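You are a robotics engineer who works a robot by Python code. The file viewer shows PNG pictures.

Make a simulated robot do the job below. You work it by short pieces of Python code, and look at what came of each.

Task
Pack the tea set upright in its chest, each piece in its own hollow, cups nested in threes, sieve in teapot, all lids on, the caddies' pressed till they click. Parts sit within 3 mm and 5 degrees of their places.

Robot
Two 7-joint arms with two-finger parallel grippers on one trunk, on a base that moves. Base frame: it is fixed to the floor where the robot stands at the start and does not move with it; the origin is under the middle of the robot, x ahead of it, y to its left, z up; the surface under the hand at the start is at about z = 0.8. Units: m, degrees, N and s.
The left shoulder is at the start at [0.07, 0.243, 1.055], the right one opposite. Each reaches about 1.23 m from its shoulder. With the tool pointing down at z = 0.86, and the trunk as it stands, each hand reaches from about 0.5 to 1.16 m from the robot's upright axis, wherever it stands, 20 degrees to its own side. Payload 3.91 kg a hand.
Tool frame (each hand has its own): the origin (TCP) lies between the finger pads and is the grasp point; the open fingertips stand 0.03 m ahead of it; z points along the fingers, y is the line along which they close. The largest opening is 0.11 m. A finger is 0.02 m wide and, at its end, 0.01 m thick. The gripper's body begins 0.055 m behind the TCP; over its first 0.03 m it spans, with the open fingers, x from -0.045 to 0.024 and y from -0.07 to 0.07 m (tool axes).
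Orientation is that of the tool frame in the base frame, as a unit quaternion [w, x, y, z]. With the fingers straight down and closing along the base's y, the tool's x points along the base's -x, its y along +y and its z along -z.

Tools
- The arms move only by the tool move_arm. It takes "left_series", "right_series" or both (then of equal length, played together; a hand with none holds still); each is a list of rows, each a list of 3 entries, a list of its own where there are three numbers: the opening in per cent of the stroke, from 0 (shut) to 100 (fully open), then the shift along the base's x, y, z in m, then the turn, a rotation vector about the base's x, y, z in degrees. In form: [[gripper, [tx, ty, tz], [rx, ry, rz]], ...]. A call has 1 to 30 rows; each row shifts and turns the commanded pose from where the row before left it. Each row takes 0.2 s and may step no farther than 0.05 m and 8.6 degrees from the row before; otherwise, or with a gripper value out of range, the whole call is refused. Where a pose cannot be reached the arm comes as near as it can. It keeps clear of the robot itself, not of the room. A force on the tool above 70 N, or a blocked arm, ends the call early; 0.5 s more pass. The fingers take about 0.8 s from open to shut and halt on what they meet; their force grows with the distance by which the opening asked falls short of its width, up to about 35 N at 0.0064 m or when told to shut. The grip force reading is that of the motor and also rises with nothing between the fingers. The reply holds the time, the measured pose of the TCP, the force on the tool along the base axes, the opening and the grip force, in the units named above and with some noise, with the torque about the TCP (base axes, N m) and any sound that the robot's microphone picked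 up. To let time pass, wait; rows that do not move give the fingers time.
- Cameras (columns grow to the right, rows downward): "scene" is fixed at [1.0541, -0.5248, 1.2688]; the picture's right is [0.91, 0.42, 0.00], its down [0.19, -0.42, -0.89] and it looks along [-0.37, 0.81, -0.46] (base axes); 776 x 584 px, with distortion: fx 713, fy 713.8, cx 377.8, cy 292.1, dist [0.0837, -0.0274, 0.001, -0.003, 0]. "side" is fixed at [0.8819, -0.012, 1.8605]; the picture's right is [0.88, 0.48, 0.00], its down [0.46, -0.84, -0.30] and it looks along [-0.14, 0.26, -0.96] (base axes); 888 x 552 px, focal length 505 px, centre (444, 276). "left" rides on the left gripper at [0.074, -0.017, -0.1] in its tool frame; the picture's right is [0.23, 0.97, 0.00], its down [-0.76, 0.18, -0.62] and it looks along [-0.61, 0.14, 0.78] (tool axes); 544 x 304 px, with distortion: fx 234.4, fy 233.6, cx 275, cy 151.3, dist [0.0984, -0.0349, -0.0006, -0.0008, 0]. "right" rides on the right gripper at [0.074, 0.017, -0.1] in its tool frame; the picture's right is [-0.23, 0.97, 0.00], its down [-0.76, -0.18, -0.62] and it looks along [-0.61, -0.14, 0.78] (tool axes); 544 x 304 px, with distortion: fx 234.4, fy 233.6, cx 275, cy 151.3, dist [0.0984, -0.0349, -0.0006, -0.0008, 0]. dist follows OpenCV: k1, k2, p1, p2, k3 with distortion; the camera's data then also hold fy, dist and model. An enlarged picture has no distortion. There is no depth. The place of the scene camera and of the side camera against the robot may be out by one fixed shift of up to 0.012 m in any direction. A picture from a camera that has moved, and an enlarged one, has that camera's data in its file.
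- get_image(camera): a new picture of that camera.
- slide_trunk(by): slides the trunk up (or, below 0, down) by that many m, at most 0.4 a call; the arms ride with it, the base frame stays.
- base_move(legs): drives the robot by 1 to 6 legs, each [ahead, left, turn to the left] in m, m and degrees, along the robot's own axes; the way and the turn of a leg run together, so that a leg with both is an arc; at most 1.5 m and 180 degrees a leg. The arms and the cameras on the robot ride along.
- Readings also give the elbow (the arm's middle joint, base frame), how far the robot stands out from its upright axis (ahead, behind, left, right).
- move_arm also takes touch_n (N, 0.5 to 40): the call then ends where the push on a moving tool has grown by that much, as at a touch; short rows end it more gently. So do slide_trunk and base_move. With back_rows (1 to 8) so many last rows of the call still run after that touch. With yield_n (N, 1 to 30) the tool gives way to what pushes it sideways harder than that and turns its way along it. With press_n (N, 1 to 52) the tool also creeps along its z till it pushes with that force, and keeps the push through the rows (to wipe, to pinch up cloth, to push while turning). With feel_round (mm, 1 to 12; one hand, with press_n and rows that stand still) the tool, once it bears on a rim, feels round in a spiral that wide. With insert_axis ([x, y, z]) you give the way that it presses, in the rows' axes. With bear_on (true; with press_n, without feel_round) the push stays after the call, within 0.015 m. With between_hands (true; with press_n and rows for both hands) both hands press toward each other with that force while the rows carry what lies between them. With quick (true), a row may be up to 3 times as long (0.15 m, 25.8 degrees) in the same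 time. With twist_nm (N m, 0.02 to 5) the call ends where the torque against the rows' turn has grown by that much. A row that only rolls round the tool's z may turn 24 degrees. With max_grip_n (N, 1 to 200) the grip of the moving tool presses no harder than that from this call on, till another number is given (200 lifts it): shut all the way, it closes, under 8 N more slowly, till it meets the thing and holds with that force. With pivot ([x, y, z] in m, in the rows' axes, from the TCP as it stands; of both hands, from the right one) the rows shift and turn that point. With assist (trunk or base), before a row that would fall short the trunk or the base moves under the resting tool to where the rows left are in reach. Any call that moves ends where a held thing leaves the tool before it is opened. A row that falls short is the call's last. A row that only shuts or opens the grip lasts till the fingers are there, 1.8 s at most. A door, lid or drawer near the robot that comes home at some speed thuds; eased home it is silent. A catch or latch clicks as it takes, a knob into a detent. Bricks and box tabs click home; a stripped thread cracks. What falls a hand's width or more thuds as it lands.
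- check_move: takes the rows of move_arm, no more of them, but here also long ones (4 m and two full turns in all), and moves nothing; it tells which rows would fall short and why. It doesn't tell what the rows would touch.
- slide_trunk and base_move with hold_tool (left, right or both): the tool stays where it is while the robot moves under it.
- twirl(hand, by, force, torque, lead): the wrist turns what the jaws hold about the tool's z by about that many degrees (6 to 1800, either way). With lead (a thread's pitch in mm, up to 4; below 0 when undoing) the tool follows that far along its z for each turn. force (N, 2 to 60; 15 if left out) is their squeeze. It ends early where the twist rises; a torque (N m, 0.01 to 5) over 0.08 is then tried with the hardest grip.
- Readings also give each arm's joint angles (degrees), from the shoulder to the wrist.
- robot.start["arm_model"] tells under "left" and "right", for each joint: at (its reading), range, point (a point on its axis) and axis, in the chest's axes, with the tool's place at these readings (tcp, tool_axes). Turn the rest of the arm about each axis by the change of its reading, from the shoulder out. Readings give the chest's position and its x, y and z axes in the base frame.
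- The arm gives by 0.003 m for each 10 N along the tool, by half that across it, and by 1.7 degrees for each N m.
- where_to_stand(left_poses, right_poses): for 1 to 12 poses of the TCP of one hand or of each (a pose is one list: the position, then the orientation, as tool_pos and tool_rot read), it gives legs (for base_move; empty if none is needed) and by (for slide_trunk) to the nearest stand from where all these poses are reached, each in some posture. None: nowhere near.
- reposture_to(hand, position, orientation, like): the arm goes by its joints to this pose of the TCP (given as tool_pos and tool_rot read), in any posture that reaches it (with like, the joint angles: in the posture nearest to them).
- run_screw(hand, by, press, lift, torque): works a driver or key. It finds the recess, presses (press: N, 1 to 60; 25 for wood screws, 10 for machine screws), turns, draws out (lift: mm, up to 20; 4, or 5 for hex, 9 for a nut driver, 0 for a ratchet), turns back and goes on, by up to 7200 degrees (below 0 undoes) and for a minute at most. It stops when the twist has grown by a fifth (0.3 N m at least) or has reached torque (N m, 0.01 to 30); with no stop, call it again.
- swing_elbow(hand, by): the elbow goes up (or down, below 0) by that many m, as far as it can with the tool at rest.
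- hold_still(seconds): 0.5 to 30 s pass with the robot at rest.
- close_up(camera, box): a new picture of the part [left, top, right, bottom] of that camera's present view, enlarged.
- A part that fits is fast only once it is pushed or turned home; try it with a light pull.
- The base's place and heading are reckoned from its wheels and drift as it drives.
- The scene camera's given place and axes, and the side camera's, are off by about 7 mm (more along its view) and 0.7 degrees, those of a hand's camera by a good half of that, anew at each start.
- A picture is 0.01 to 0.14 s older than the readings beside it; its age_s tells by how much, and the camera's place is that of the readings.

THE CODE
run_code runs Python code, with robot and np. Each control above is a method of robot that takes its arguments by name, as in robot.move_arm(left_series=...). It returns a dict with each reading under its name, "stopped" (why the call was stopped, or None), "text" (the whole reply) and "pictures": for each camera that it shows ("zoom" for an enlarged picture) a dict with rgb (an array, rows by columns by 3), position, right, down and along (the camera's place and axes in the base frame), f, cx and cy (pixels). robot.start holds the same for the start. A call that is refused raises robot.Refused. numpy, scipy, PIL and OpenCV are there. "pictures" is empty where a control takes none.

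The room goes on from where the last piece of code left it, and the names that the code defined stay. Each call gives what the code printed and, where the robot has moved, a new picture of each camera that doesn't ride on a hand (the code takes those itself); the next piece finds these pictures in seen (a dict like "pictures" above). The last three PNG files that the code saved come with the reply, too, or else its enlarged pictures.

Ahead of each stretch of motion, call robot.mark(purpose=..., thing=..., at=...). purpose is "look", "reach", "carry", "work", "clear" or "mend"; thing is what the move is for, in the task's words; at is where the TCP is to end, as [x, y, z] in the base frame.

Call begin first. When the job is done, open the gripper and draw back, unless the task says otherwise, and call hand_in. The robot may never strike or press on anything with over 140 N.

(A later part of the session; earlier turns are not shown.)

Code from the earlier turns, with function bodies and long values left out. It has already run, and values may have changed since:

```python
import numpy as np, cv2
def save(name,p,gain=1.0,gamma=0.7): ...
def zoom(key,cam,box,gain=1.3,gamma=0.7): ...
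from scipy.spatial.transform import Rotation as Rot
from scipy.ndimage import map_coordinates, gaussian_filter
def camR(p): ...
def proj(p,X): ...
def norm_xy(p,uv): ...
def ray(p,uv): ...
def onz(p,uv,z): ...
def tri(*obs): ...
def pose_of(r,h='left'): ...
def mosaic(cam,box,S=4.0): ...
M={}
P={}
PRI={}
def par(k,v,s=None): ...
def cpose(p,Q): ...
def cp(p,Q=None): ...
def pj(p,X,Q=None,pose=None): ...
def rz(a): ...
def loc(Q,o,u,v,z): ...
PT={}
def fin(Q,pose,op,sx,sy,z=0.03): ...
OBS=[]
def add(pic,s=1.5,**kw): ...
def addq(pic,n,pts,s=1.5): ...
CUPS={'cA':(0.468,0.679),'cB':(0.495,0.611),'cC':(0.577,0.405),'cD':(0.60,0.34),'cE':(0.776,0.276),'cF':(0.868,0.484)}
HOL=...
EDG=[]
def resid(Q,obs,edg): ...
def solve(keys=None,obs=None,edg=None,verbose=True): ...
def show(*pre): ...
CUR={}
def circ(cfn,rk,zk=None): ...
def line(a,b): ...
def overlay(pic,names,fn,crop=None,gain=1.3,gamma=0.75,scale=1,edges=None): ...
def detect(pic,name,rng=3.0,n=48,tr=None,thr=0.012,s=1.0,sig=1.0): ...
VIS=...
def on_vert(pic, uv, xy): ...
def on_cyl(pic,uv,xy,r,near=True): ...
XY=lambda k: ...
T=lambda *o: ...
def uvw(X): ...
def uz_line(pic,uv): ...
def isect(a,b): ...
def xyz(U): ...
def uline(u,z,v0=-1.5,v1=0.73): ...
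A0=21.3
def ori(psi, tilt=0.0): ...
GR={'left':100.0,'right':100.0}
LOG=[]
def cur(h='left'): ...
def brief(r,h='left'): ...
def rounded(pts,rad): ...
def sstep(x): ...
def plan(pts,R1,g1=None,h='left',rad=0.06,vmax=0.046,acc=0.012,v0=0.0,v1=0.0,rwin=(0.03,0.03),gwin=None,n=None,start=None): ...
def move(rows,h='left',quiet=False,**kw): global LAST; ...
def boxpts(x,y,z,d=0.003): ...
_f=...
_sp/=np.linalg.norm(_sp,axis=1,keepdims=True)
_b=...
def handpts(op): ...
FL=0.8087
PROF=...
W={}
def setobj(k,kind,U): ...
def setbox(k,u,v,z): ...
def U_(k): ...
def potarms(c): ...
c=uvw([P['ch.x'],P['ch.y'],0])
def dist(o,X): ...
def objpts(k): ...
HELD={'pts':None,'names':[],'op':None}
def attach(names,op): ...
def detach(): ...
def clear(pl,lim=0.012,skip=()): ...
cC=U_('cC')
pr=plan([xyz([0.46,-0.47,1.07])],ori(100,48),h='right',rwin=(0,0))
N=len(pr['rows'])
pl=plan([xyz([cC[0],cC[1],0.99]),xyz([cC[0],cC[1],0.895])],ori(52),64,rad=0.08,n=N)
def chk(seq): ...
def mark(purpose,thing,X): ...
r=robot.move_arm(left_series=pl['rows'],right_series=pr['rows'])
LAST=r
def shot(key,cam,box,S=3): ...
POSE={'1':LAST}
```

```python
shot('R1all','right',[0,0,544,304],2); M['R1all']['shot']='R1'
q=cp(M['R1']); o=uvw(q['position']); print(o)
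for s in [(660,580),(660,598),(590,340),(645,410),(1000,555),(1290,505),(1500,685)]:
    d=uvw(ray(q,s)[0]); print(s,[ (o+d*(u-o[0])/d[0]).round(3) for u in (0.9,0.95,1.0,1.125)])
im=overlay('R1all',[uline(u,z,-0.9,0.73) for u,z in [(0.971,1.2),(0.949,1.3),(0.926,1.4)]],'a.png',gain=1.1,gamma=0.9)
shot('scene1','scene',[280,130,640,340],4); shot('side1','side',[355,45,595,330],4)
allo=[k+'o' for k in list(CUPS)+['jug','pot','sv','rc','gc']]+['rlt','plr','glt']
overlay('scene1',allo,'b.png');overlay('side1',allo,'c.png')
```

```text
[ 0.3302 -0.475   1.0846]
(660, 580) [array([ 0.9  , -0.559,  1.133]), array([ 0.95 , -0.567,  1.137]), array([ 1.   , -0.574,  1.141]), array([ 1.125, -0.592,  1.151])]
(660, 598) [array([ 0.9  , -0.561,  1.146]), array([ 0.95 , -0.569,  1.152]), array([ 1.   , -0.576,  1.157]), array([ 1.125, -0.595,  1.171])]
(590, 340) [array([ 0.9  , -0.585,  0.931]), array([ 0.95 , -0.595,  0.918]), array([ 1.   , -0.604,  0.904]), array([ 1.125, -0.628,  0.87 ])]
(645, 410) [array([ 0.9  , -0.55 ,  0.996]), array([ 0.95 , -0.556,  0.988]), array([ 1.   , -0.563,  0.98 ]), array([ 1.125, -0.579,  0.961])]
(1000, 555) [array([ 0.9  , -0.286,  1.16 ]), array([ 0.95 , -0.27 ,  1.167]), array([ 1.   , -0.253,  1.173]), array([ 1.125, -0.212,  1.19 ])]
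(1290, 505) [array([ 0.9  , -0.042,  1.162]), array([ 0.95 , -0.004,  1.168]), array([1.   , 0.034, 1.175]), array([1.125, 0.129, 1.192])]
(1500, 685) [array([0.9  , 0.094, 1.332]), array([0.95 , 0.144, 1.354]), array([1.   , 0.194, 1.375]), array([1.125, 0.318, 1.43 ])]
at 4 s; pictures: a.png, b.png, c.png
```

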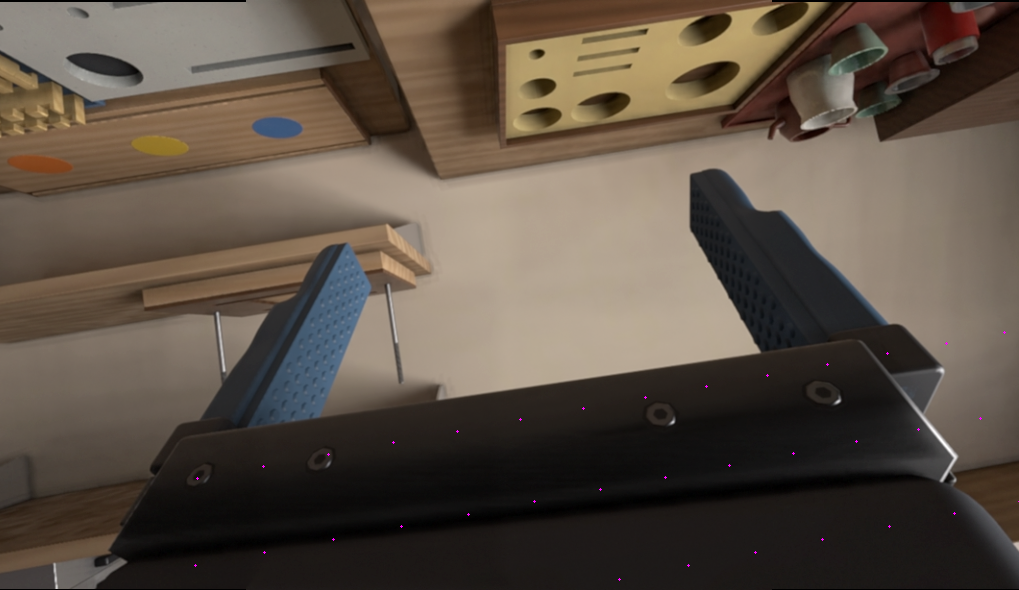

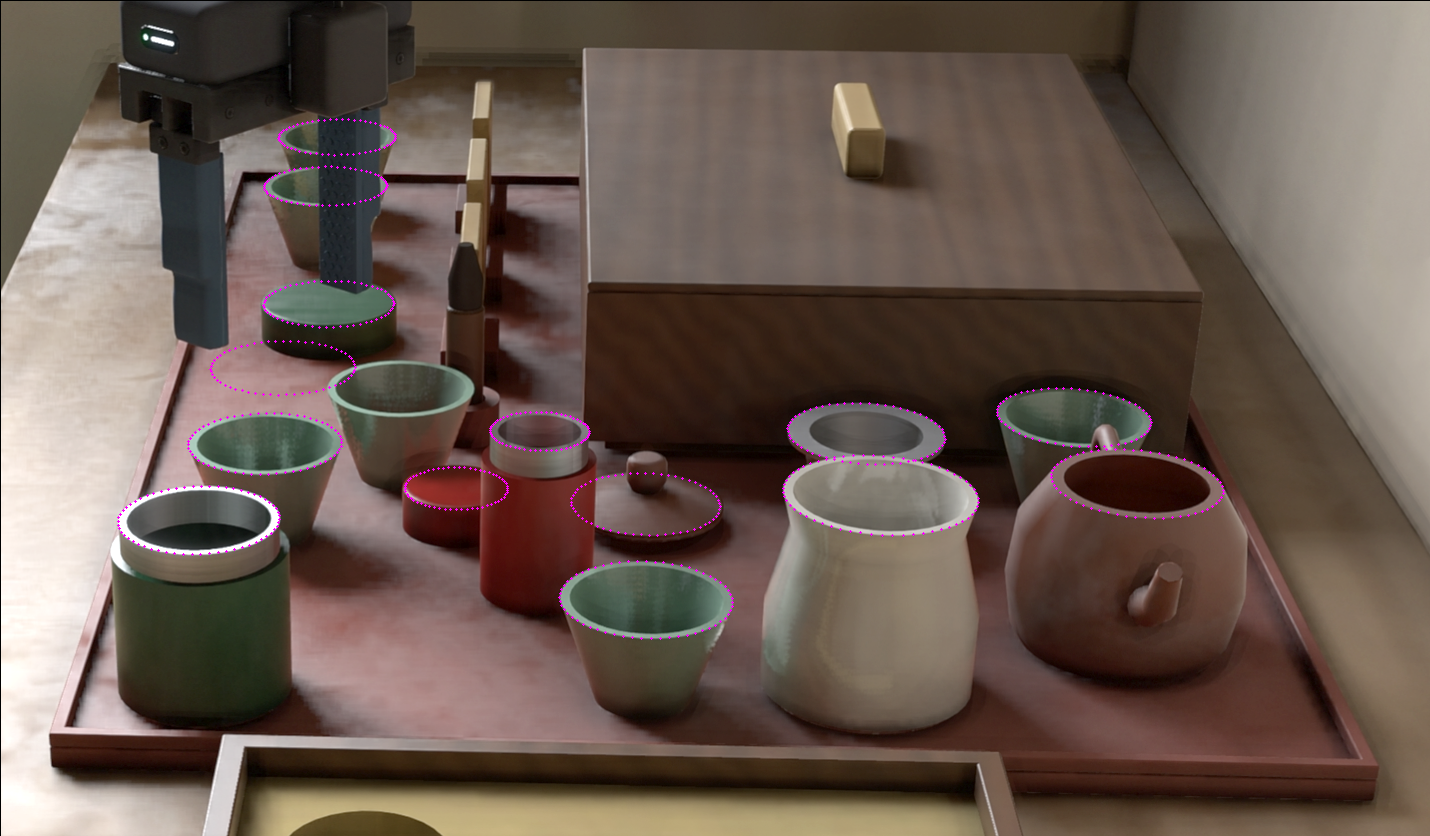

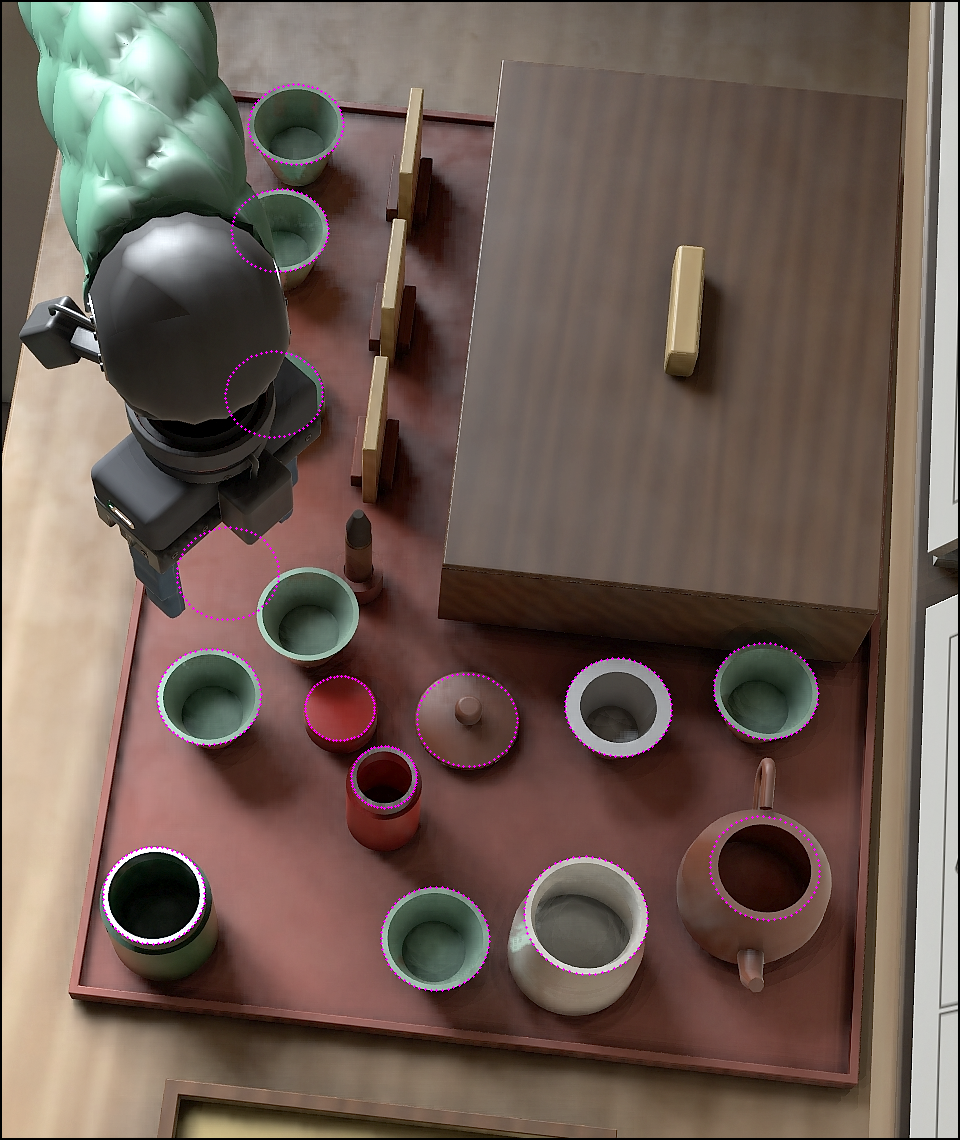

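```python
a=isect(uz_line('R1all',(1015,514)),uz_line('sideW',(118,200))); print('shelf front',a)
o,d=uz_line('R1all',(990,465)); print('shelf underside at wall',o+d*(1.125-o[0])/d[0])
setbox('shelf',(0.92,1.4),(-0.55,1),(1.32,1.7)); setbox('shelf2',(0.83,1.4),(-2,-0.52),(1.19,1.3))
def newcup(k,X):
    par(k+'.x',X[0]);par(k+'.y',X[1]); PT[k]=lambda Q,k=k: np.array([Q[k+'.x'],Q[k+'.y'],Q['cup.z']]); CUR[k+'o']=circ(PT[k],'cup.ro');CUR[k+'i']=circ(PT[k],'cup.ri')
X,e=T(('side1',(308,615)),('scene1',(401,388))); print(X,e); newcup('cC2',X)
def addfing(tag,r,h='left'):
    ps=pose_of(r,h); op=r[h+'_opening']
    for sx in (1,-1):
        for sy in (1,-1): PT[f'{tag}f{sx}{sy}']=lambda Q,ps=ps,sx=sx,sy=sy,op=op: fin(Q,ps,op,sx,sy)
addfing('L1',LAST); addfing('R1',LAST,'right')
for pic,n,uv in [('L1','L1f1-1',(611,257)),('L1','L1f11',(972,337)),('L1','L1f-11',(934,413)),('R1','R1f1-1',(521,364)),('R1','R1f-1-1',(556,431)),('R1','R1f11',(1035,261)),('R1','R1f-11',(1035,342)),('scene1','L1f11',(320,286)),('scene1','L1f-11',(357,294))]:
    print(n,pj(M[pic],PT[n](P))[0]-uv); OBS.append((pic,n,np.array(uv,float),2.5))
addq('L1','co1',[(1493,376),(1492,403),(1197,487),(1191,463)],3); addq('L1','tray',[None,None,None,(6,397)],3)
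def setmask(pic,polys):
    m=np.zeros(M[pic]['rgb'].shape[:2],np.uint8)
    for p in polys: cv2.fillPoly(m,[np.array(p,np.int32)],1)
    M[pic]['mask']=m>0
def automask(pic):
    im=M[pic]['rgb'].astype(float); m=(im[...,2]>im[...,0]*1.25+3)&(im[...,2]>im[...,1]*1.08)
    m=cv2.morphologyEx(m.astype(np.uint8),cv2.MORPH_OPEN,np.ones((3,3))); m=cv2.dilate(m,np.ones((15,15)))
    p=M[pic]
    if p['cam']=='left':
        s=p['f']/M['L1']['f']; poly=(np.array([(0,660),(150,505),(310,495),(460,505),(530,552),(1230,636),(1530,680),(1530,1500),(0,1500)])-[M['L1']['cx'],M['L1']['cy']])*s+[p['cx'],p['cy']]
        cv2.fillPoly(m,[poly.astype(np.int32)],1)
    M[pic]['mask']=(m>0)|~cv2.erode(p['valid'].astype(np.uint8),np.ones((13,13))).astype(bool)
automask('L1')
VIS['L1']=['cC2o','cC2i','cDo','cDi']; VIS['scene1']=['cC2o','cC2i']; VIS['side1']=['cC2o','cC2i']; VIS['R1']=['hc1','hc2','hpot','hjug','hg','hr','hb','cEo','jugo']
add('L1',4,cC2=(794,455))
solve()
def redetect(pics,rng,**kw):
    EDG[:]=[e for e in EDG if e['pic'] not in pics]+[e for pic in pics for n in VIS[pic] for e in [detect(pic,n,rng,**kw)] if e]
for rng in (6,4,2):
    redetect(['L1','scene1','side1','R1'],rng); solve()
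OBS[:]=[o for o in OBS if not(o[1] in list(CUPS)+list(HOL)+['cC2','jug','pot','sv','rc','gc'])]
solve(); show()
for pic,n,uv,s in OBS:
    e=pj(M[pic],PT[n](P))[0]-uv
    if np.abs(e).max()>2.5: print(pic,n,e)
overlay('L1',VIS['L1']+['rlt','plr','glt','gco'],'a.png',gain=1.1,gamma=0.9); print(U_('cC2'))
```

```text
shelf front [0.9235 1.4133]
shelf underside at wall [1.125  1.4402]
[0.6382 0.4073 0.8451] [0.0001 0.0001]
L1f1-1 [-3.9218 -1.7634]
L1f11 [-4.5838 -3.7679]
L1f-11 [-1.997  -3.8792]
R1f1-1 [-7.137  -6.2691]
R1f-1-1 [-6.6597 -5.9831]
R1f11 [-9.1417 -9.4069]
R1f-11 [-8.7248 -8.3569]
L1f11 [-2.8038 -2.1526]
L1f-11 [-3.4292  0.9662]
rms 0.376096661924643 it 3
rms 0.7059180950897288 it 3
rms 0.5823932825040388 it 3
rms 0.47965852615813315 it 2
rms 0.48193341357637465 it 1
side.t0=8.62±1.02  side.r0=0.19±0.03  side.t1=1.03±0.60  side.r1=-0.12±0.05  side.t2=10.03±0.80  side.r2=-0.53±0.04  scene.t0=3.23±0.71  scene.r0=0.21±0.01  scene.t1=3.70±0.41  scene.r1=-0.15±0.04  scene.t2=16.69±0.69  scene.r2=-0.27±0.02  left.t0=-5.64±0.31  left.r0=-0.24±0.07  left.t1=0.49±0.46  left.r1=-0.28±0.06  left.t2=6.27±0.48  left.r2=0.35±0.06  right.t0=-0.49±0.32  right.r0=-0.49±0.05  right.t1=-2.26±0.46  right.r1=-0.07±0.06  right.t2=-5.37±0.52  right.r2=0.47±0.05  left0.t0=0.30±0.24  left0.r0=-0.06±0.05  left0.t1=-0.25±0.25  left0.r1=-0.04±0.05  left0.t2=0.12±0.23  left0.r2=0.01±0.05  right0.t0=0.44±0.25  right0.r0=-0.00±0.05  right0.t1=0.42±0.26  right0.r1=-0.04±0.05  right0.t2=0.01±0.27  right0.r2=-0.08±0.04  ch.x=862.88±0.35  ch.y=38.68±0.35  ch.a=21.51±0.06  ch.w=115.24±0.14  ch.l=161.74±0.18  ch.z=840.40±0.49  ch.t=7.00±0.15  foam.z=830.50±0.44  sl1.u=-81.83±0.19  sl2.u=-53.90±0.18  sl3.u=-25.92±0.18  sl.v=-51.80±0.24  sl.w=4.70±0.08  sl.l=30.69±0.11  co1.x=614.83±0.42  co1.y=528.83±0.41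  co1.a=21.31±0.48  co2.x=582.14±0.48  co2.y=612.51±0.50  co2.a=21.24±0.56  co3.x=549.57±0.52  co3.y=696.55±0.57  co3.a=21.40±0.56  co.w=3.70±0.16  co.l=29.49±0.16  co.z=867.62±0.61  lid.x=743.83±0.48  lid.y=645.60±0.59  lid.a=21.22±0.09  lid.z=880.64±0.61  tray.x=711.78±0.72  tray.y=513.73±1.03  tray.a=21.27±0.11  tray.w=208.98±0.30  tray.l=290.00±1.00  tray.z=813.47±0.59  fin.dz=-0.47±0.50  fin.dy=0.87±0.16  fin.w=9.59±0.15  fin.dx=-0.01±0.19  cup.z=844.56±0.44  cA.x=478.88±0.45  cA.y=684.62±0.38  cB.x=505.75±0.41  cB.y=615.77±0.32  cC.x=586.31±0.30  cC.y=409.19±0.20  cD.x=613.15±0.28  cD.y=340.38±0.18  cE.x=783.28±0.28  cE.y=277.01±0.22  cF.x=876.54±0.36  cF.y=484.69±0.33  jug.x=848.16±0.30  jug.y=314.14±0.26  jug.z=878.46±0.45  pot.x=917.39±0.34  pot.y=384.05±0.32  pot.z=866.40±0.45  sv.x=810.35±0.33  sv.y=438.77±0.27  sv.z=844.43±0.45  pl.x=738.02±1.04  pl.y=404.82±1.78  pl.z=835.36±1.72  rc.x=722.41±0.28  rc.y=334.75±0.20  rc.z=870.49±0.44  rl.x=674.16±1.15  rl.y=375.40±1.24  rl.z=823.17±2.82  gl.x=547.87±0.93  gl.y=530.43±1.33  gl.z=824.33±1.58  gc.x=649.02±0.27  gc.y=222.73±0.19  gc.z=870.53±0.45  br.x=643.83±0.87  br.y=454.15±1.13  br.z=888.18±1.29  hc1.u=-69.96±0.16  hc1.v=111.84±0.23  hc2.u=-69.95±0.13  hc2.v=38.04±0.22  hpot.u=32.79±0.14  hpot.v=79.85±0.22  hjug.u=59.79±0.12  hjug.v=-35.89±0.22  hg.u=65.80±0.13  hg.v=-113.75±0.23  hr.u=-8.09±0.13  hr.v=-119.64±0.22  hb.u=-71.92±0.14  hb.v=-124.61±0.23  cup.ro=27.96±0.02  cup.ri=24.79±0.02  jug.ro=31.00±0.04  jug.ri=27.74±0.04  pot.ro=27.97±0.05  pot.ri=23.75±0.05  sv.ro=28.53±0.05  sv.ri=20.61±0.05  rc.ro=17.02±0.04  rc.ri=14.27±0.04  gc.ro=25.97±0.05  gc.ri=23.23±0.05  hc1.r=24.24±0.04  hc2.r=24.22±0.04  hpot.r=41.09±0.05  hjug.r=36.10±0.04  hg.r=30.18±0.04  hr.r=21.11±0.03  hb.r=8.22±0.03  gl.r=28.00±500.00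  rl.r=19.00±500.00  pl.r=27.50±500.00  pl.zr=817.00±500.00  L1.t0=-0.36±0.24  L1.r0=0.05±0.05  L1.t1=0.26±0.25  L1.r1=0.03±0.05  L1.t2=-0.05±0.23  L1.r2=0.00±0.05  R1.t0=-0.45±0.25  R1.r0=-0.01±0.05  R1.t1=-0.44±0.26  R1.r1=0.04±0.05  R1.t2=-0.06±0.27  R1.r2=0.09±0.04  R1all.t0=-0.00±0.30  R1all.r0=0.00±0.06  R1all.t1=0.00±0.30  R1all.r1=0.00±0.06  R1all.t2=-0.00±0.30  R1all.r2=-0.00±0.06  cC2.x=633.31±0.30  cC2.y=408.93±0.21
right0 choSE [-2.8932  1.9099]
left0 lidSW [ 0.7862 -3.3632]
left0 co2SW [ 2.8784 -0.938 ]
left0 co3SW [ 3.3751 -0.9669]
left0 left0f-1-1 [-0.6726  3.9667]
left0 left0f11 [-4.3682  1.2623]
L1 L1f1-1 [-0.0439 -3.231 ]
L1 L1f11 [-1.7209 -4.6856]
L1 L1f-11 [ 0.6885 -5.1693]
scene1 L1f11 [-0.7535 -2.569 ]
[0.7386 0.1509 0.8446]
at 4 s; pictures: a.png
```

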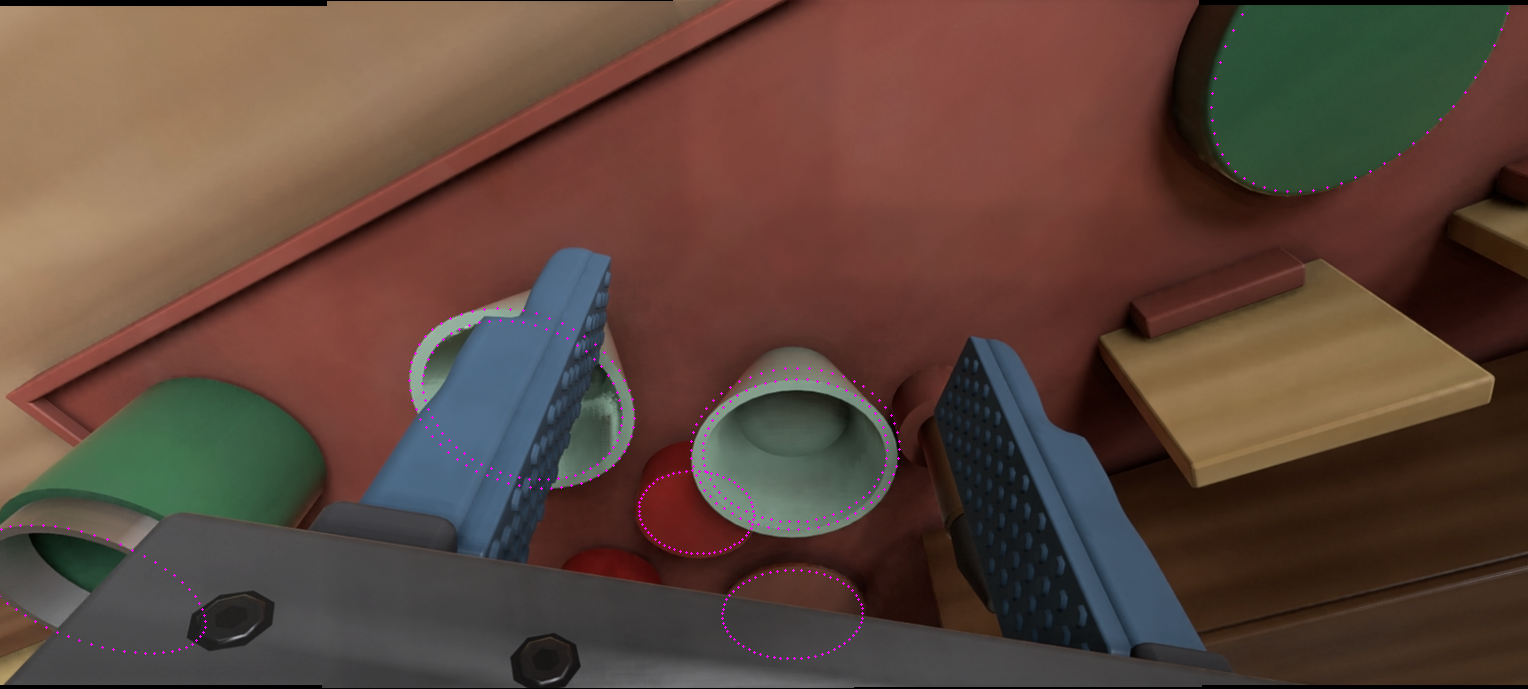

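```python
for h in ('left','right'):
    p,R=pose_of(robot.start,h); c=robot.start['pictures'][h]; print(h,R.inv().apply(c['position']-p),(camR(c)@R.as_matrix()).round(4).tolist())
    p,R=pose_of(LAST,h)
    for i in range(3):
        g=robot.get_image(camera=h); c=g['pictures'][h]; print('  ',c['position'],R.inv().apply(c['position']-p),(camR(c)@R.as_matrix()).round(4).tolist(),c['age_s'])
print(g['text'],g.keys())
for k in ['L1','R1']: print(M[k]['position'],M[k]['along'])
```

```text
left [ 0.075  -0.0158 -0.0991] [[0.2266, 0.974, -0.0009], [-0.7618, 0.1767, -0.6233], [-0.6069, 0.1419, 0.782]]
   [0.5082 0.4158 0.9952] [ 0.0746 -0.0147 -0.0992] [[0.2242, 0.9745, -0.0003], [-0.7629, 0.1753, -0.6222], [-0.6063, 0.1398, 0.7828]] 0.051
   [0.5082 0.4158 0.9952] [ 0.0746 -0.0147 -0.0992] [[0.2242, 0.9745, -0.0003], [-0.7629, 0.1753, -0.6222], [-0.6063, 0.1398, 0.7828]] 0.051
   [0.5082 0.4158 0.9952] [ 0.0746 -0.0147 -0.0992] [[0.2242, 0.9745, -0.0003], [-0.7629, 0.1753, -0.6222], [-0.6063, 0.1398, 0.7828]] 0.051
right [ 0.074   0.0159 -0.1011] [[-0.2266, 0.974, 0.0004], [-0.7621, -0.1771, -0.6227], [-0.6065, -0.1414, 0.7824]]
   [ 0.4852 -0.3212  1.0856] [ 0.0727  0.0169 -0.1017] [[-0.2277, 0.9737, -0.0028], [-0.7609, -0.1797, -0.6235], [-0.6076, -0.1398, 0.7819]] 0.028
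   [ 0.4852 -0.3212  1.0856] [ 0.0727  0.0169 -0.1017] [[-0.2277, 0.9737, -0.0028], [-0.7609, -0.1797, -0.6235], [-0.6076, -0.1398, 0.7819]] 0.028
   [ 0.4852 -0.3212  1.0856] [ 0.0727  0.0169 -0.1017] [[-0.2277, 0.9737, -0.0028], [-0.7609, -0.1797, -0.6235], [-0.6076, -0.1398, 0.7819]] 0.028
taken dict_keys(['stopped', 'text', 'taken', 'pictures'])
[0.5082 0.4158 0.9952] [ 0.6207 -0.0417 -0.7829]
[ 0.4852 -0.3212  1.0856] [ 0.9157  0.395  -0.0743]
at 4 s; pictures: none, as the robot has not moved
```

```python
_al=np.array([-0.6068,0.1411,0.7823]);_al/=np.linalg.norm(_al);_ri=np.array([0.2265,0.974,0]);_ri-=_al*(_ri@_al);_ri/=np.linalg.norm(_ri)
MR={'left':np.array([_ri,np.cross(_al,_ri),_al])}
_al2=_al*[1,-1,1];_ri2=_ri*[-1,1,1]; MR['right']=np.array([_ri2,np.cross(_al2,_ri2),_al2])
MP={'left':np.array([0.074,-0.0165,-0.1]),'right':np.array([0.074,0.0165,-0.1])}
def tool_from_cam(c,h='left'):
    R=Rot.from_matrix(camR(c).T@MR[h]); return np.array(c['position'])-R.apply(MP[h]),R
DEV=[]
def dev(r,c,h='left'):
    p,R=pose_of(r,h); p2,R2=tool_from_cam(c,h); return np.r_[R2.inv().apply(p-p2)*1000,np.degrees((R2.inv()*R).as_rotvec())]
for r_,ks in ((robot.start,('left0','right0')),(LAST,('L1','R1'))):
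    for h,k in zip(('left','right'),ks): print(k,dev(r_,M[k],h),tool_from_cam(M[k],h)[0])
def addfing(tag,pic,op,h='left'):
    ps=tool_from_cam(M[pic],h)
    for sx in (1,-1):
        for sy in (1,-1): PT[f'{tag}f{sx}{sy}']=lambda Q,ps=ps,sx=sx,sy=sy,op=op: fin(Q,ps,op,sx,sy)
addfing('left0','left0',0.11);addfing('right0','right0',0.11,'right');addfing('L1','L1',0.0704);addfing('R1','R1',0.11,'right')
P['cC2.x'],P['cC2.y']=0.6374,0.4075
EDG[:]=[e for e in EDG if e['pic'] not in('L1','scene1','side1')]
redetect(['scene1','side1'],3); solve()
for rng in (4,2):
    redetect(['L1','scene1','side1','R1'],rng); solve()
show('side','scene','left','right','fin','left0','right0','L1','R1','ch','cup','foam','cC2','cD')
for pic,n,uv,s in OBS:
    e=pj(M[pic],PT[n](P))[0]-uv
    if np.abs(e).max()>2.5: print(pic,n,e)
for e in EDG:
    r=resid(P,[],[e]); 
    if np.sqrt((r**2).mean())>0.7: print(e['pic'],e['name'],len(r),r.mean().round(2),r.std().round(2))
overlay('L1',VIS['L1']+['rlt','plr','glt','gco'],'a.png',gain=1.1,gamma=0.9); print(U_('cC2'))
```

```text
left0 [-1.0148 -0.7571 -0.8505  0.0555  0.0119  0.0069] [0.545  0.4115 1.0953]
right0 [-0.0372  0.6412  1.1109 -0.0159 -0.0198 -0.0085] [0.7112 0.0091 1.1363]
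L1 [-0.6983 -1.5935 -0.8771  0.0077 -0.0551 -0.1364] [0.5837 0.41   0.8951]
R1 [ 1.438  -0.5657  1.7841  0.1495  0.0728 -0.0691] [ 0.5994 -0.2706  1.0735]
rms 0.4702061146242528 it 2
rms 0.5289067037280568 it 4
rms 0.4108215617157736 it 2
side.t0=8.82±1.02  side.r0=0.22±0.03  side.t1=-0.75±0.60  side.r1=-0.11±0.05  side.t2=6.76±0.81  side.r2=-0.52±0.04  scene.t0=3.11±0.71  scene.r0=0.22±0.01  scene.t1=2.37±0.41  scene.r1=-0.15±0.04  scene.t2=14.67±0.70  scene.r2=-0.27±0.02  left.t0=-4.35±0.32  left.r0=-0.19±0.07  left.t1=0.23±0.45  left.r1=-0.26±0.06  left.t2=4.43±0.48  left.r2=0.37±0.06  right.t0=-0.21±0.32  right.r0=-0.57±0.05  right.t1=-0.40±0.46  right.r1=-0.05±0.06  right.t2=-7.22±0.52  right.r2=0.52±0.05  left0.t0=0.37±0.24  left0.r0=-0.04±0.05  left0.t1=-0.16±0.25  left0.r1=-0.06±0.05  left0.t2=-0.02±0.23  left0.r2=-0.00±0.05  right0.t0=0.17±0.25  right0.r0=-0.04±0.05  right0.t1=0.10±0.26  right0.r1=-0.06±0.05  right0.t2=-0.01±0.27  right0.r2=-0.08±0.04  ch.x=862.71±0.35  ch.y=38.89±0.35  ch.a=21.52±0.06  ch.w=115.53±0.14  ch.l=162.14±0.19  ch.z=841.31±0.49  ch.t=7.01±0.15  foam.z=831.38±0.44  fin.dz=-1.37±0.51  fin.dy=1.02±0.17  fin.w=9.61±0.14  fin.dx=0.10±0.19  cup.z=845.40±0.44  cD.x=612.26±0.27  cD.y=341.35±0.19  cup.ro=28.04±0.02  cup.ri=24.83±0.02  L1.t0=-0.41±0.24  L1.r0=0.03±0.05  L1.t1=0.16±0.25  L1.r1=0.05±0.05  L1.t2=0.06±0.23  L1.r2=0.01±0.05  R1.t0=-0.17±0.25  R1.r0=0.02±0.05  R1.t1=-0.10±0.26  R1.r1=0.06±0.05  R1.t2=-0.07±0.27  R1.r2=0.09±0.04  cC2.x=635.75±0.29  cC2.y=409.77±0.22
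right0 choSE [-2.9408  2.1483]
left0 lidSW [ 0.7114 -3.3539]
left0 co2SW [ 2.8913 -0.9644]
left0 co3SW [ 3.3504 -0.9882]
left0 left0f11 [-7.8093 -1.1943]
left0 left0f-11 [-4.034  -0.4857]
right0 right0f-1-1 [-2.8788  1.662 ]
scene0f left0f11 [1.9165 3.4504]
scene0f left0f-11 [1.7568 3.0261]
L1 L1f1-1 [ 3.4653 -2.4642]
L1 L1f11 [ 0.6814 -3.2691]
L1 L1f-11 [ 2.9586 -4.5496]
L1 co1NE [-2.5258 -0.9282]
side0 jugi 48 -0.18 0.81
scene0 cFi 47 0.15 1.05
right0 hr 48 -0.37 0.67
R1 hc2 48 -0.72 0.68
R1 hr 47 -0.47 0.65
R1 hb 48 -0.7 0.34
R1 cEo 46 -0.07 0.96
R1 jugo 48 0.06 0.92
[0.7412 0.1508 0.8454]
at 4 s; pictures: a.png
```

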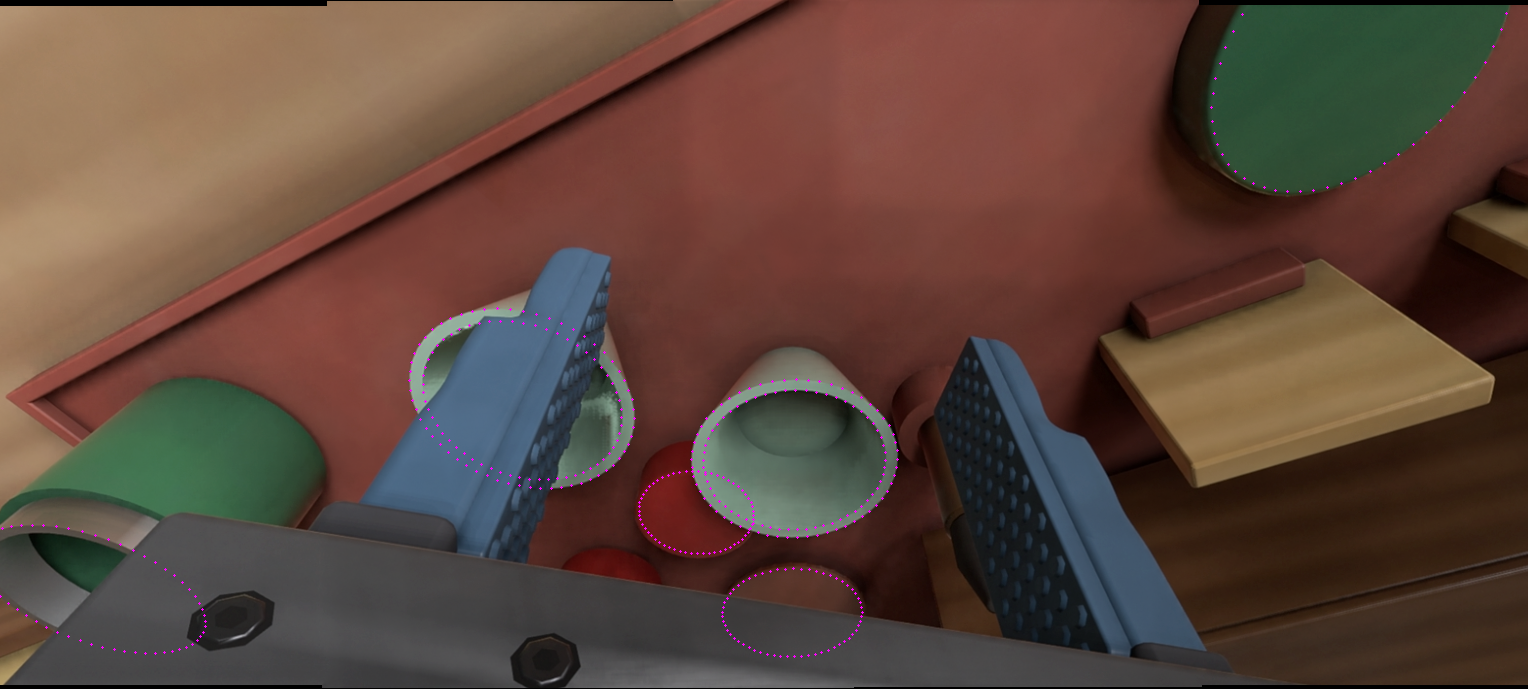

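```python
# finger points in a hand's own camera do not depend on that shot's pose error
for k in ['left0','right0','L1','R1']:
    M[k+'#']={a:b for a,b in M[k].items() if a!='shot'}
OBS[:]=[((pic+'#') if (pic in('left0','right0','L1','R1') and n.startswith(pic+'f')) else pic,n,uv,s) for pic,n,uv,s in OBS]
solve(); show('left','right','fin','left0','L1','ch','cup','foam','cC2')
CAMPOSE={}
def sync(h='left'):
    c=robot.get_image(camera=h)['pictures'][h]; CAMPOSE[h]=tool_from_cam(c,h); DEV.append(dev(LAST,c,h)); return CAMPOSE[h]
def cur(h='left'): return CAMPOSE[h]
sync()
def move(rows,h='left',quiet=False,**kw):
    global LAST
    p0,R0=cur(h)
    r=robot.move_arm(**{h+'_series':rows},**kw); LAST=r; GR[h]=rows[-1][0]; LOG.append(r['text']); p,R=sync(h)
    want=p0+np.sum([x[1] for x in rows],0)
    if not quiet:
        m=R.as_matrix(); y=m[:,1]
        print(f"t={r['time_s']} stop={r['stopped']} uvz={uvw(p)} err_mm={(uvw(p-want)*1000).round(1)} psi={np.degrees(np.arctan2(y[1],y[0]))-A0:.2f} tilt={np.degrees(uvw(m[:,2])[:2]).round(2)} F={r[h+'_wrist_force']} open={r[h+'_opening']} grip={r[h+'_grip_force']} dev={DEV[-1][:3].round(1)} j={r[h+'_joint angles']}")
        known=('time_s','left_','right_','trunk','robot x','stands','chest','left joints allow','right joints allow')
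        for l in r['text'].split('\n'):
            if l.strip() and not l.startswith(known): print('   |',l)
    return r
c=U_('cC2'); setobj('cC','cup',[c[0],c[1],FL])
pl=plan([xyz([c[0],c[1],0.895]),xyz([c[0],c[1],0.885])],ori(102),64,rad=0.012,rwin=(0,0.02)); res=clear(pl,0.02)
```

```text
rms 0.4069534346000328 it 2
left.t0=-4.32±0.26  left.r0=-0.19±0.07  left.t1=-0.11±0.43  left.r1=-0.24±0.06  left.t2=4.90±0.51  left.r2=0.37±0.06  right.t0=-0.20±0.27  right.r0=-0.54±0.06  right.t1=-0.60±0.44  right.r1=-0.04±0.06  right.t2=-7.07±0.54  right.r2=0.51±0.05  left0.t0=0.44±0.24  left0.r0=-0.02±0.05  left0.t1=0.00±0.24  left0.r1=-0.06±0.05  left0.t2=-0.13±0.23  left0.r2=-0.00±0.05  ch.x=862.80±0.39  ch.y=38.93±0.39  ch.a=21.51±0.06  ch.w=115.53±0.15  ch.l=162.12±0.20  ch.z=841.03±0.53  ch.t=7.01±0.15  foam.z=831.10±0.48  fin.dz=-1.11±0.53  fin.dy=1.07±0.17  fin.w=9.66±0.14  fin.dx=0.09±0.19  cup.z=845.12±0.48  cup.ro=28.03±0.03  cup.ri=24.83±0.03  L1.t0=-0.40±0.23  L1.r0=0.05±0.05  L1.t1=0.40±0.24  L1.r1=0.04±0.05  L1.t2=-0.00±0.23  L1.r2=0.00±0.05  cC2.x=635.89±0.33  cC2.y=409.79±0.29
9 rows; near: hand-cC 12.6@9, hand-br 14.7@9
at 4 s; pictures: none, as the robot has not moved
```

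```python
mark('reach','first cup',xyz([c[0],c[1],0.868]))
r=move(pl['rows'])
shot('L2','left',[100,0,440,215],3); automask('L2')
shot('scene2','scene',[300,150,494,296],4)
overlay('L2',['cC2o','cC2i','cDo','cDi','rlt','plr','gco','rco','cEo'],'a.png',gain=1.1,gamma=0.9)
addfing('L2','L2',0.0704)
def fingerlines(tag): return [line(PT[f'{tag}f1{s}'],PT[f'{tag}f-1{s}']) for s in (1,-1)]
overlay('scene2',['cC2o','cDo']+fingerlines('L2'),'b.png',gain=1.6,gamma=0.65,scale=1.5)
```

```text
t=6.0 stop=None uvz=[0.7429 0.1495 0.8844] err_mm=[ 1.6 -1.3 -0.6] psi=102.20 tilt=[0.01 0.1 ] F=[-0.5, -0.1, 0.1] open=0.0701 grip=0.1 dev=[-0.2  0.7 -0.3] j=[69.9, 71.4, -64.0, 120.1, 87.6, -99.0, 80.5]
at 6 s; pictures: scene, side, a.png, b.png
```

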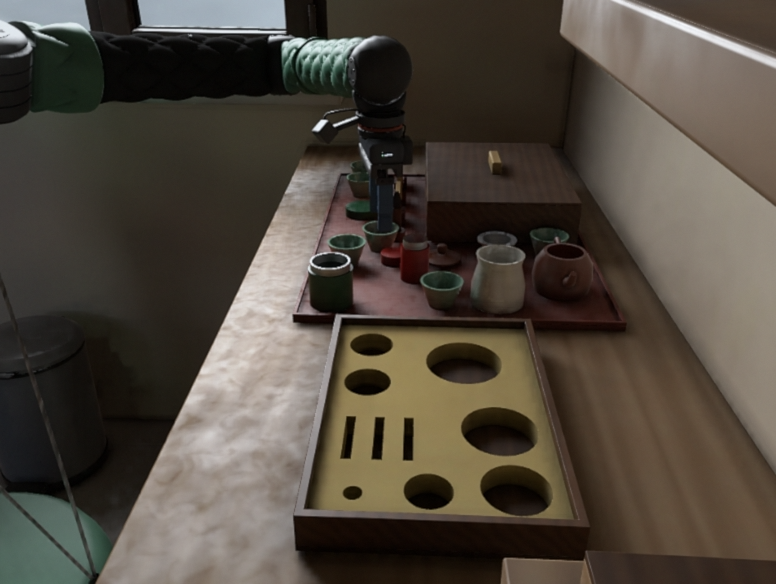

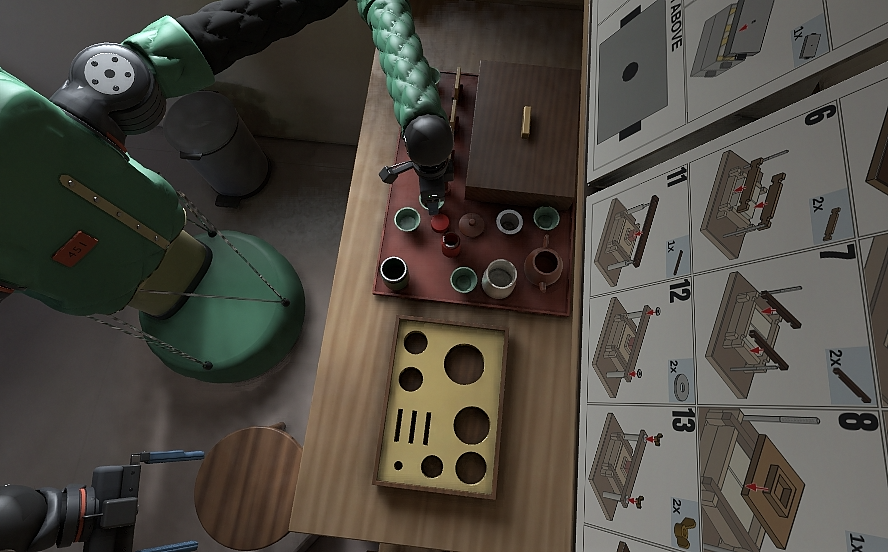

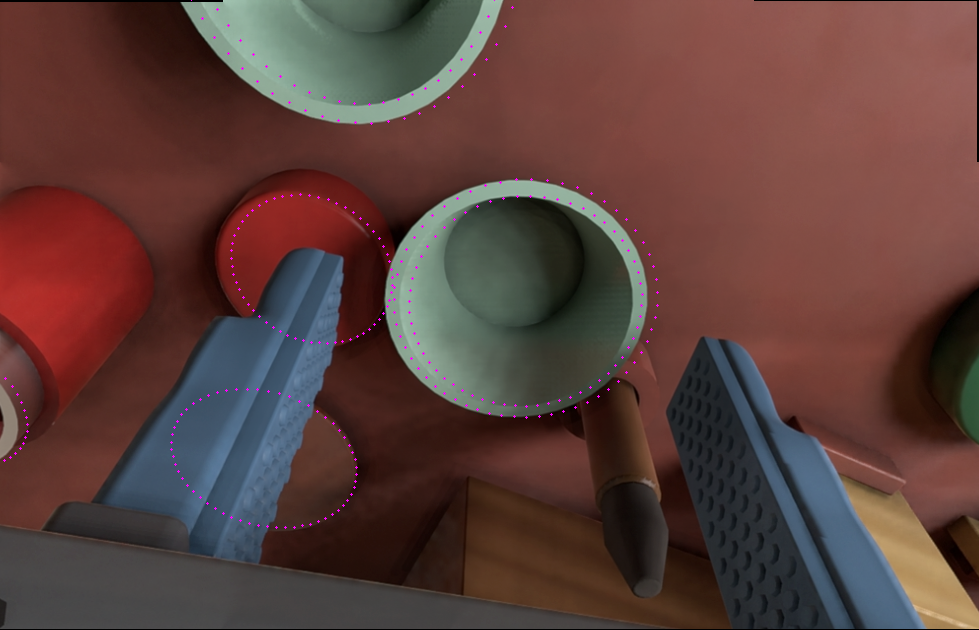

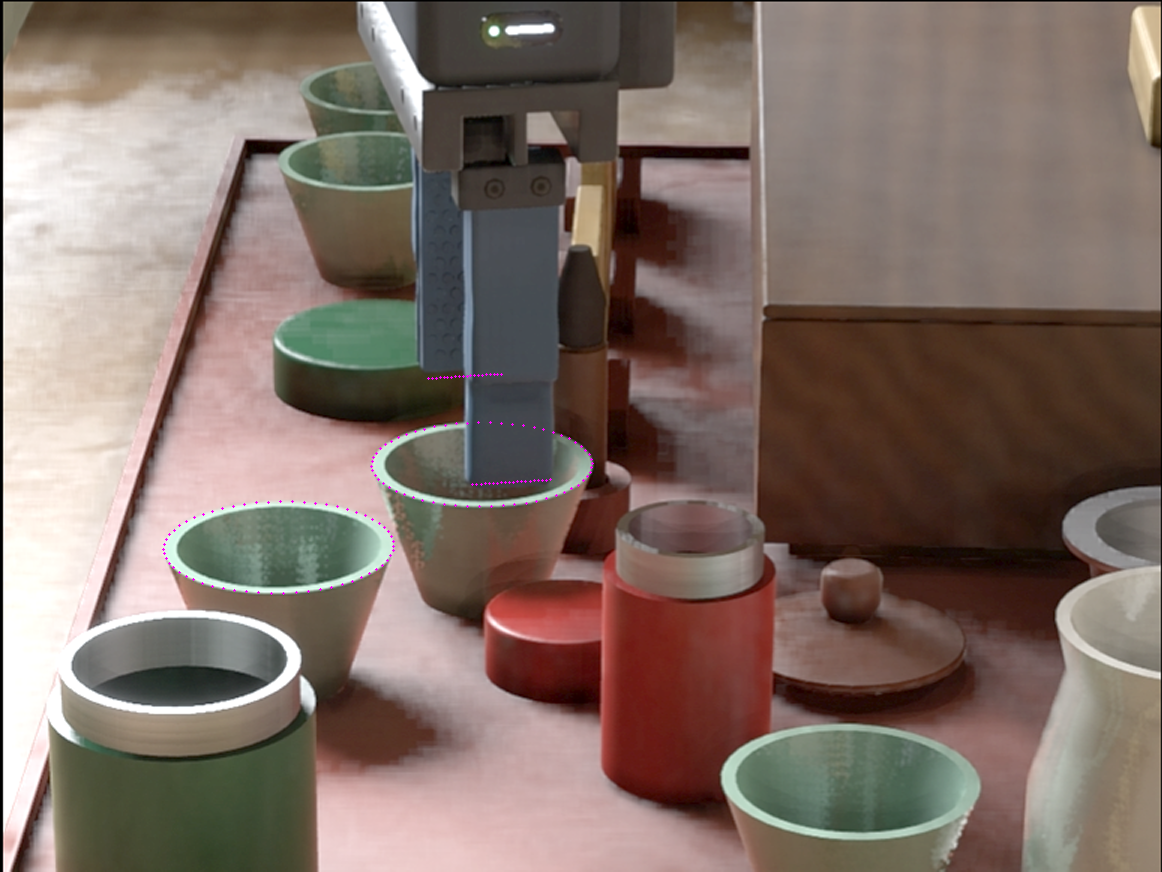

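```python
def tool_shot(k,Q=None,h='left'):
    Q=Q or P; p=M[k]; R=camR(p); s=p['shot']
    t=np.array([Q[f'{s}.t{i}'] for i in range(3)]); r=np.array([Q[f'{s}.r{i}'] for i in range(3)])
    R2=cv2.Rodrigues(r)[0]@R; Rt=Rot.from_matrix(R2.T@MR[h]); return p['position']+R.T@t-Rt.apply(MP[h]),Rt
def shotprior(k,r,h='left'):
    p=M[k]; pt,Rt=pose_of(r,h); d=camR(p)@(pt+tool_from_cam(p,h)[1].apply(MP[h])-p['position'])
    for i in range(3): PRI[f'{k}.t{i}']=(d[i]/2,0.0006); PRI[f'{k}.r{i}']=(0,np.radians(0.08))
def addfing(tag,pic,op,h='left'):
    for sx in (1,-1):
        for sy in (1,-1):
            PT[f'{tag}f{sx}{sy}']=lambda Q,sx=sx,sy=sy: fin(Q,tool_shot(pic,Q,h),op,sx,sy)
            PT[f'{tag}n{sx}{sy}']=lambda Q,ps=tool_from_cam(M[pic],h),sx=sx,sy=sy: fin(Q,ps,op,sx,sy)
for k,r_,h,op in [('left0',robot.start,'left',0.11),('right0',robot.start,'right',0.11),('L1',POSE['1'],'left',0.0704),('R1',POSE['1'],'right',0.11),('L2',LAST,'left',0.0704)]:
    shotprior(k,r_,h); addfing(k,k,op,h)
OBS[:]=[(pic,(n.replace(pic[:-1]+'f',pic[:-1]+'n') if pic.endswith('#') else n),uv,s) for pic,n,uv,s in OBS]
VIS['L2']=['cC2o','cC2i','cDo','cDi']
def shotkeys(k): return [f'{k}.{a}{i}' for a in 'tr' for i in range(3)]
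def coarse(pic,names,rng=16,step=1):
    # 2D shift of the projected curves that best meets the picture's edges
    p=M[pic]
    if '_g' not in p: p['_g']=gaussian_filter((p['rgb']/255.0).astype(np.float32)**0.7,(0.8,0.8,0))
    gy=gaussian_filter(p['_g'],(1.2,1.2,0),order=(1,0,0)); gx=gaussian_filter(p['_g'],(1.2,1.2,0),order=(0,1,0))
    if 'mask' in p: gx[p['mask']]=0; gy[p['mask']]=0
    U=[];N=[]
    for n in names:
        f=CUR[n] if isinstance(n,str) else n; t=np.linspace(0,2*np.pi,90,endpoint=False) if f.closed else np.linspace(0.05,0.95,30)
        uv=pj(p,f(P,t),P); d=pj(p,f(P,t+1e-4),P)-uv; d/=np.linalg.norm(d,axis=1,keepdims=True); U.append(uv);N.append(np.stack([d[:,1],-d[:,0]],1))
    U=np.vstack(U);N=np.vstack(N); H,Wd=gx.shape[:2]; best=(-1,0,0)
    for dx in range(-rng,rng+1,step):
        for dy in range(-rng,rng+1,step):
            x=np.round(U[:,0]+dx).astype(int);y=np.round(U[:,1]+dy).astype(int); ok=(x>=0)&(x<Wd)&(y>=0)&(y<H)
            s=np.sqrt(np.linalg.norm(gx[y[ok],x[ok]]*N[ok,:1]+gy[y[ok],x[ok]]*N[ok,1:],axis=1)).sum()
            if s>best[0]: best=(s,dx,dy)
    return np.array(best[1:])
def locshot(k,names,rng=18):
    sh=coarse(k,names,rng); f=CUR[names[0]]; X=f(P,np.linspace(0,6.28,8) if f.closed else np.linspace(0,1,3)).mean(0); pos,R=cpose(M[k],P); z=(R@(X-pos))[2]
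    P[k+'.t0']-=sh[0]*z/M[k]['f']; P[k+'.t1']-=sh[1]*z/M[k]['f']
    for r_ in (4,2.5):
        E=[e for n in names for e in [detect(k,n,r_)] if e]; solve(shotkeys(k),[],E,False)
    return E
E=locshot('L2',VIS['L2']); EDG+=E
OBS+= [('scene2','L2f11',(np.array([421,368])+0.5)/1.5-0.5,2.0),('scene2','L2f1-1',(np.array([469,483])+0.5)/1.5-0.5,2.0),('scene2','L2f-1-1',(np.array([553,478])+0.5)/1.5-0.5,2.0)]
OBS[:]=[o for o in OBS if not(o[0]=='scene2' and 'f1-1' in o[1]) and not(o[0]=='scene2' and 'f-1-1' in o[1])]
solve(); redetect(['L1','L2','R1','left0','right0'],2); solve()
show('side','scene','left','right','fin','left0','right0','L1','R1','L2','ch','cup','foam','cC2')
for pic,n,uv,s in OBS:
    e=pj(M[pic],PT[n](P))[0]-uv
    if np.abs(e).max()>2.5: print(pic,n,e)
for k in ['left0','L1','L2']: print(k,uvw(tool_shot(k)[0]),uvw(tool_from_cam(M[k])[0]))
print('cmd delta',uvw(np.sum([x[1] for x in pl['rows']],0)),uvw(tool_shot('L2')[0]-tool_shot('L1')[0]))
overlay('L2',['cC2o','cC2i','cDo','cDi','rlt','plr','gco','rco','cEo']+[line(PT[f'L2f1{s}'],PT[f'L2f-1{s}']) for s in (1,-1)],'a.png',gain=1.1,gamma=0.9);
```

```text
rms 0.4011539440256216 it 2
rms 0.398017653273912 it 1
side.t0=9.30±1.13  side.r0=0.23±0.03  side.t1=0.08±0.69  side.r1=-0.11±0.06  side.t2=8.31±1.23  side.r2=-0.55±0.06  scene.t0=3.32±1.08  scene.r0=0.22±0.01  scene.t1=3.66±0.59  scene.r1=-0.17±0.06  scene.t2=15.17±1.08  scene.r2=-0.28±0.03  left.t0=-4.31±0.27  left.r0=-0.18±0.07  left.t1=-0.70±0.46  left.r1=-0.26±0.08  left.t2=6.28±0.58  left.r2=0.34±0.07  right.t0=-0.28±0.31  right.r0=-0.51±0.07  right.t1=-0.84±0.48  right.r1=-0.05±0.08  right.t2=-6.50±0.61  right.r2=0.47±0.06  left0.t0=-0.06±0.38  left0.r0=-0.03±0.07  left0.t1=0.53±0.38  left0.r1=-0.03±0.06  left0.t2=-0.18±0.35  left0.r2=0.01±0.06  right0.t0=0.47±0.43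  right0.r0=-0.04±0.06  right0.t1=-0.25±0.43  right0.r1=-0.03±0.06  right0.t2=0.73±0.39  right0.r2=-0.07±0.06  ch.x=863.34±0.55  ch.y=38.64±0.51  ch.a=21.49±0.07  ch.w=115.47±0.17  ch.l=162.04±0.23  ch.z=840.12±0.67  ch.t=7.00±0.15  foam.z=830.19±0.64  fin.dz=-0.57±0.58  fin.dy=0.91±0.17  fin.w=9.66±0.14  fin.dx=0.03±0.19  cup.z=844.23±0.63  cup.ro=28.01±0.03  cup.ri=24.84±0.03  L1.t0=-0.99±0.39  L1.r0=0.04±0.07  L1.t1=1.07±0.38  L1.r1=-0.00±0.07  L1.t2=0.00±0.34  L1.r2=0.00±0.06  R1.t0=-0.92±0.52  R1.r0=0.01±0.06  R1.t1=-1.50±0.45  R1.r1=0.04±0.06  R1.t2=0.27±0.51  R1.r2=0.10±0.06  cC2.x=636.70±0.42  cC2.y=409.35±0.39  L2.t0=0.97±0.38  L2.r0=0.00±0.07  L2.t1=0.14±0.35  L2.r1=-0.04±0.07  L2.t2=-0.77±0.38  L2.r2=-0.02±0.06
right0 choSE [-2.8884  2.0159]
left0 lidSW [ 0.6192 -3.3423]
left0 co2SW [ 2.8388 -0.9425]
left0 co3SW [ 3.3114 -0.9647]
left0# left0n11 [-3.4915 -1.334 ]
scene1 L1f11 [ 0.7686 -2.9744]
scene2 L2f11 [1.5008 2.7201]
left0 [0.6575 0.1854 1.0958] [0.6572 0.1854 1.0953]
L1 [0.6932 0.1687 0.8958] [0.6928 0.17   0.8951]
L2 [0.7421 0.1503 0.8851] [0.7429 0.1495 0.8844]
cmd delta [ 0.0485 -0.0192 -0.0101] [ 0.049  -0.0184 -0.0108]
at 6 s; pictures: a.png
```

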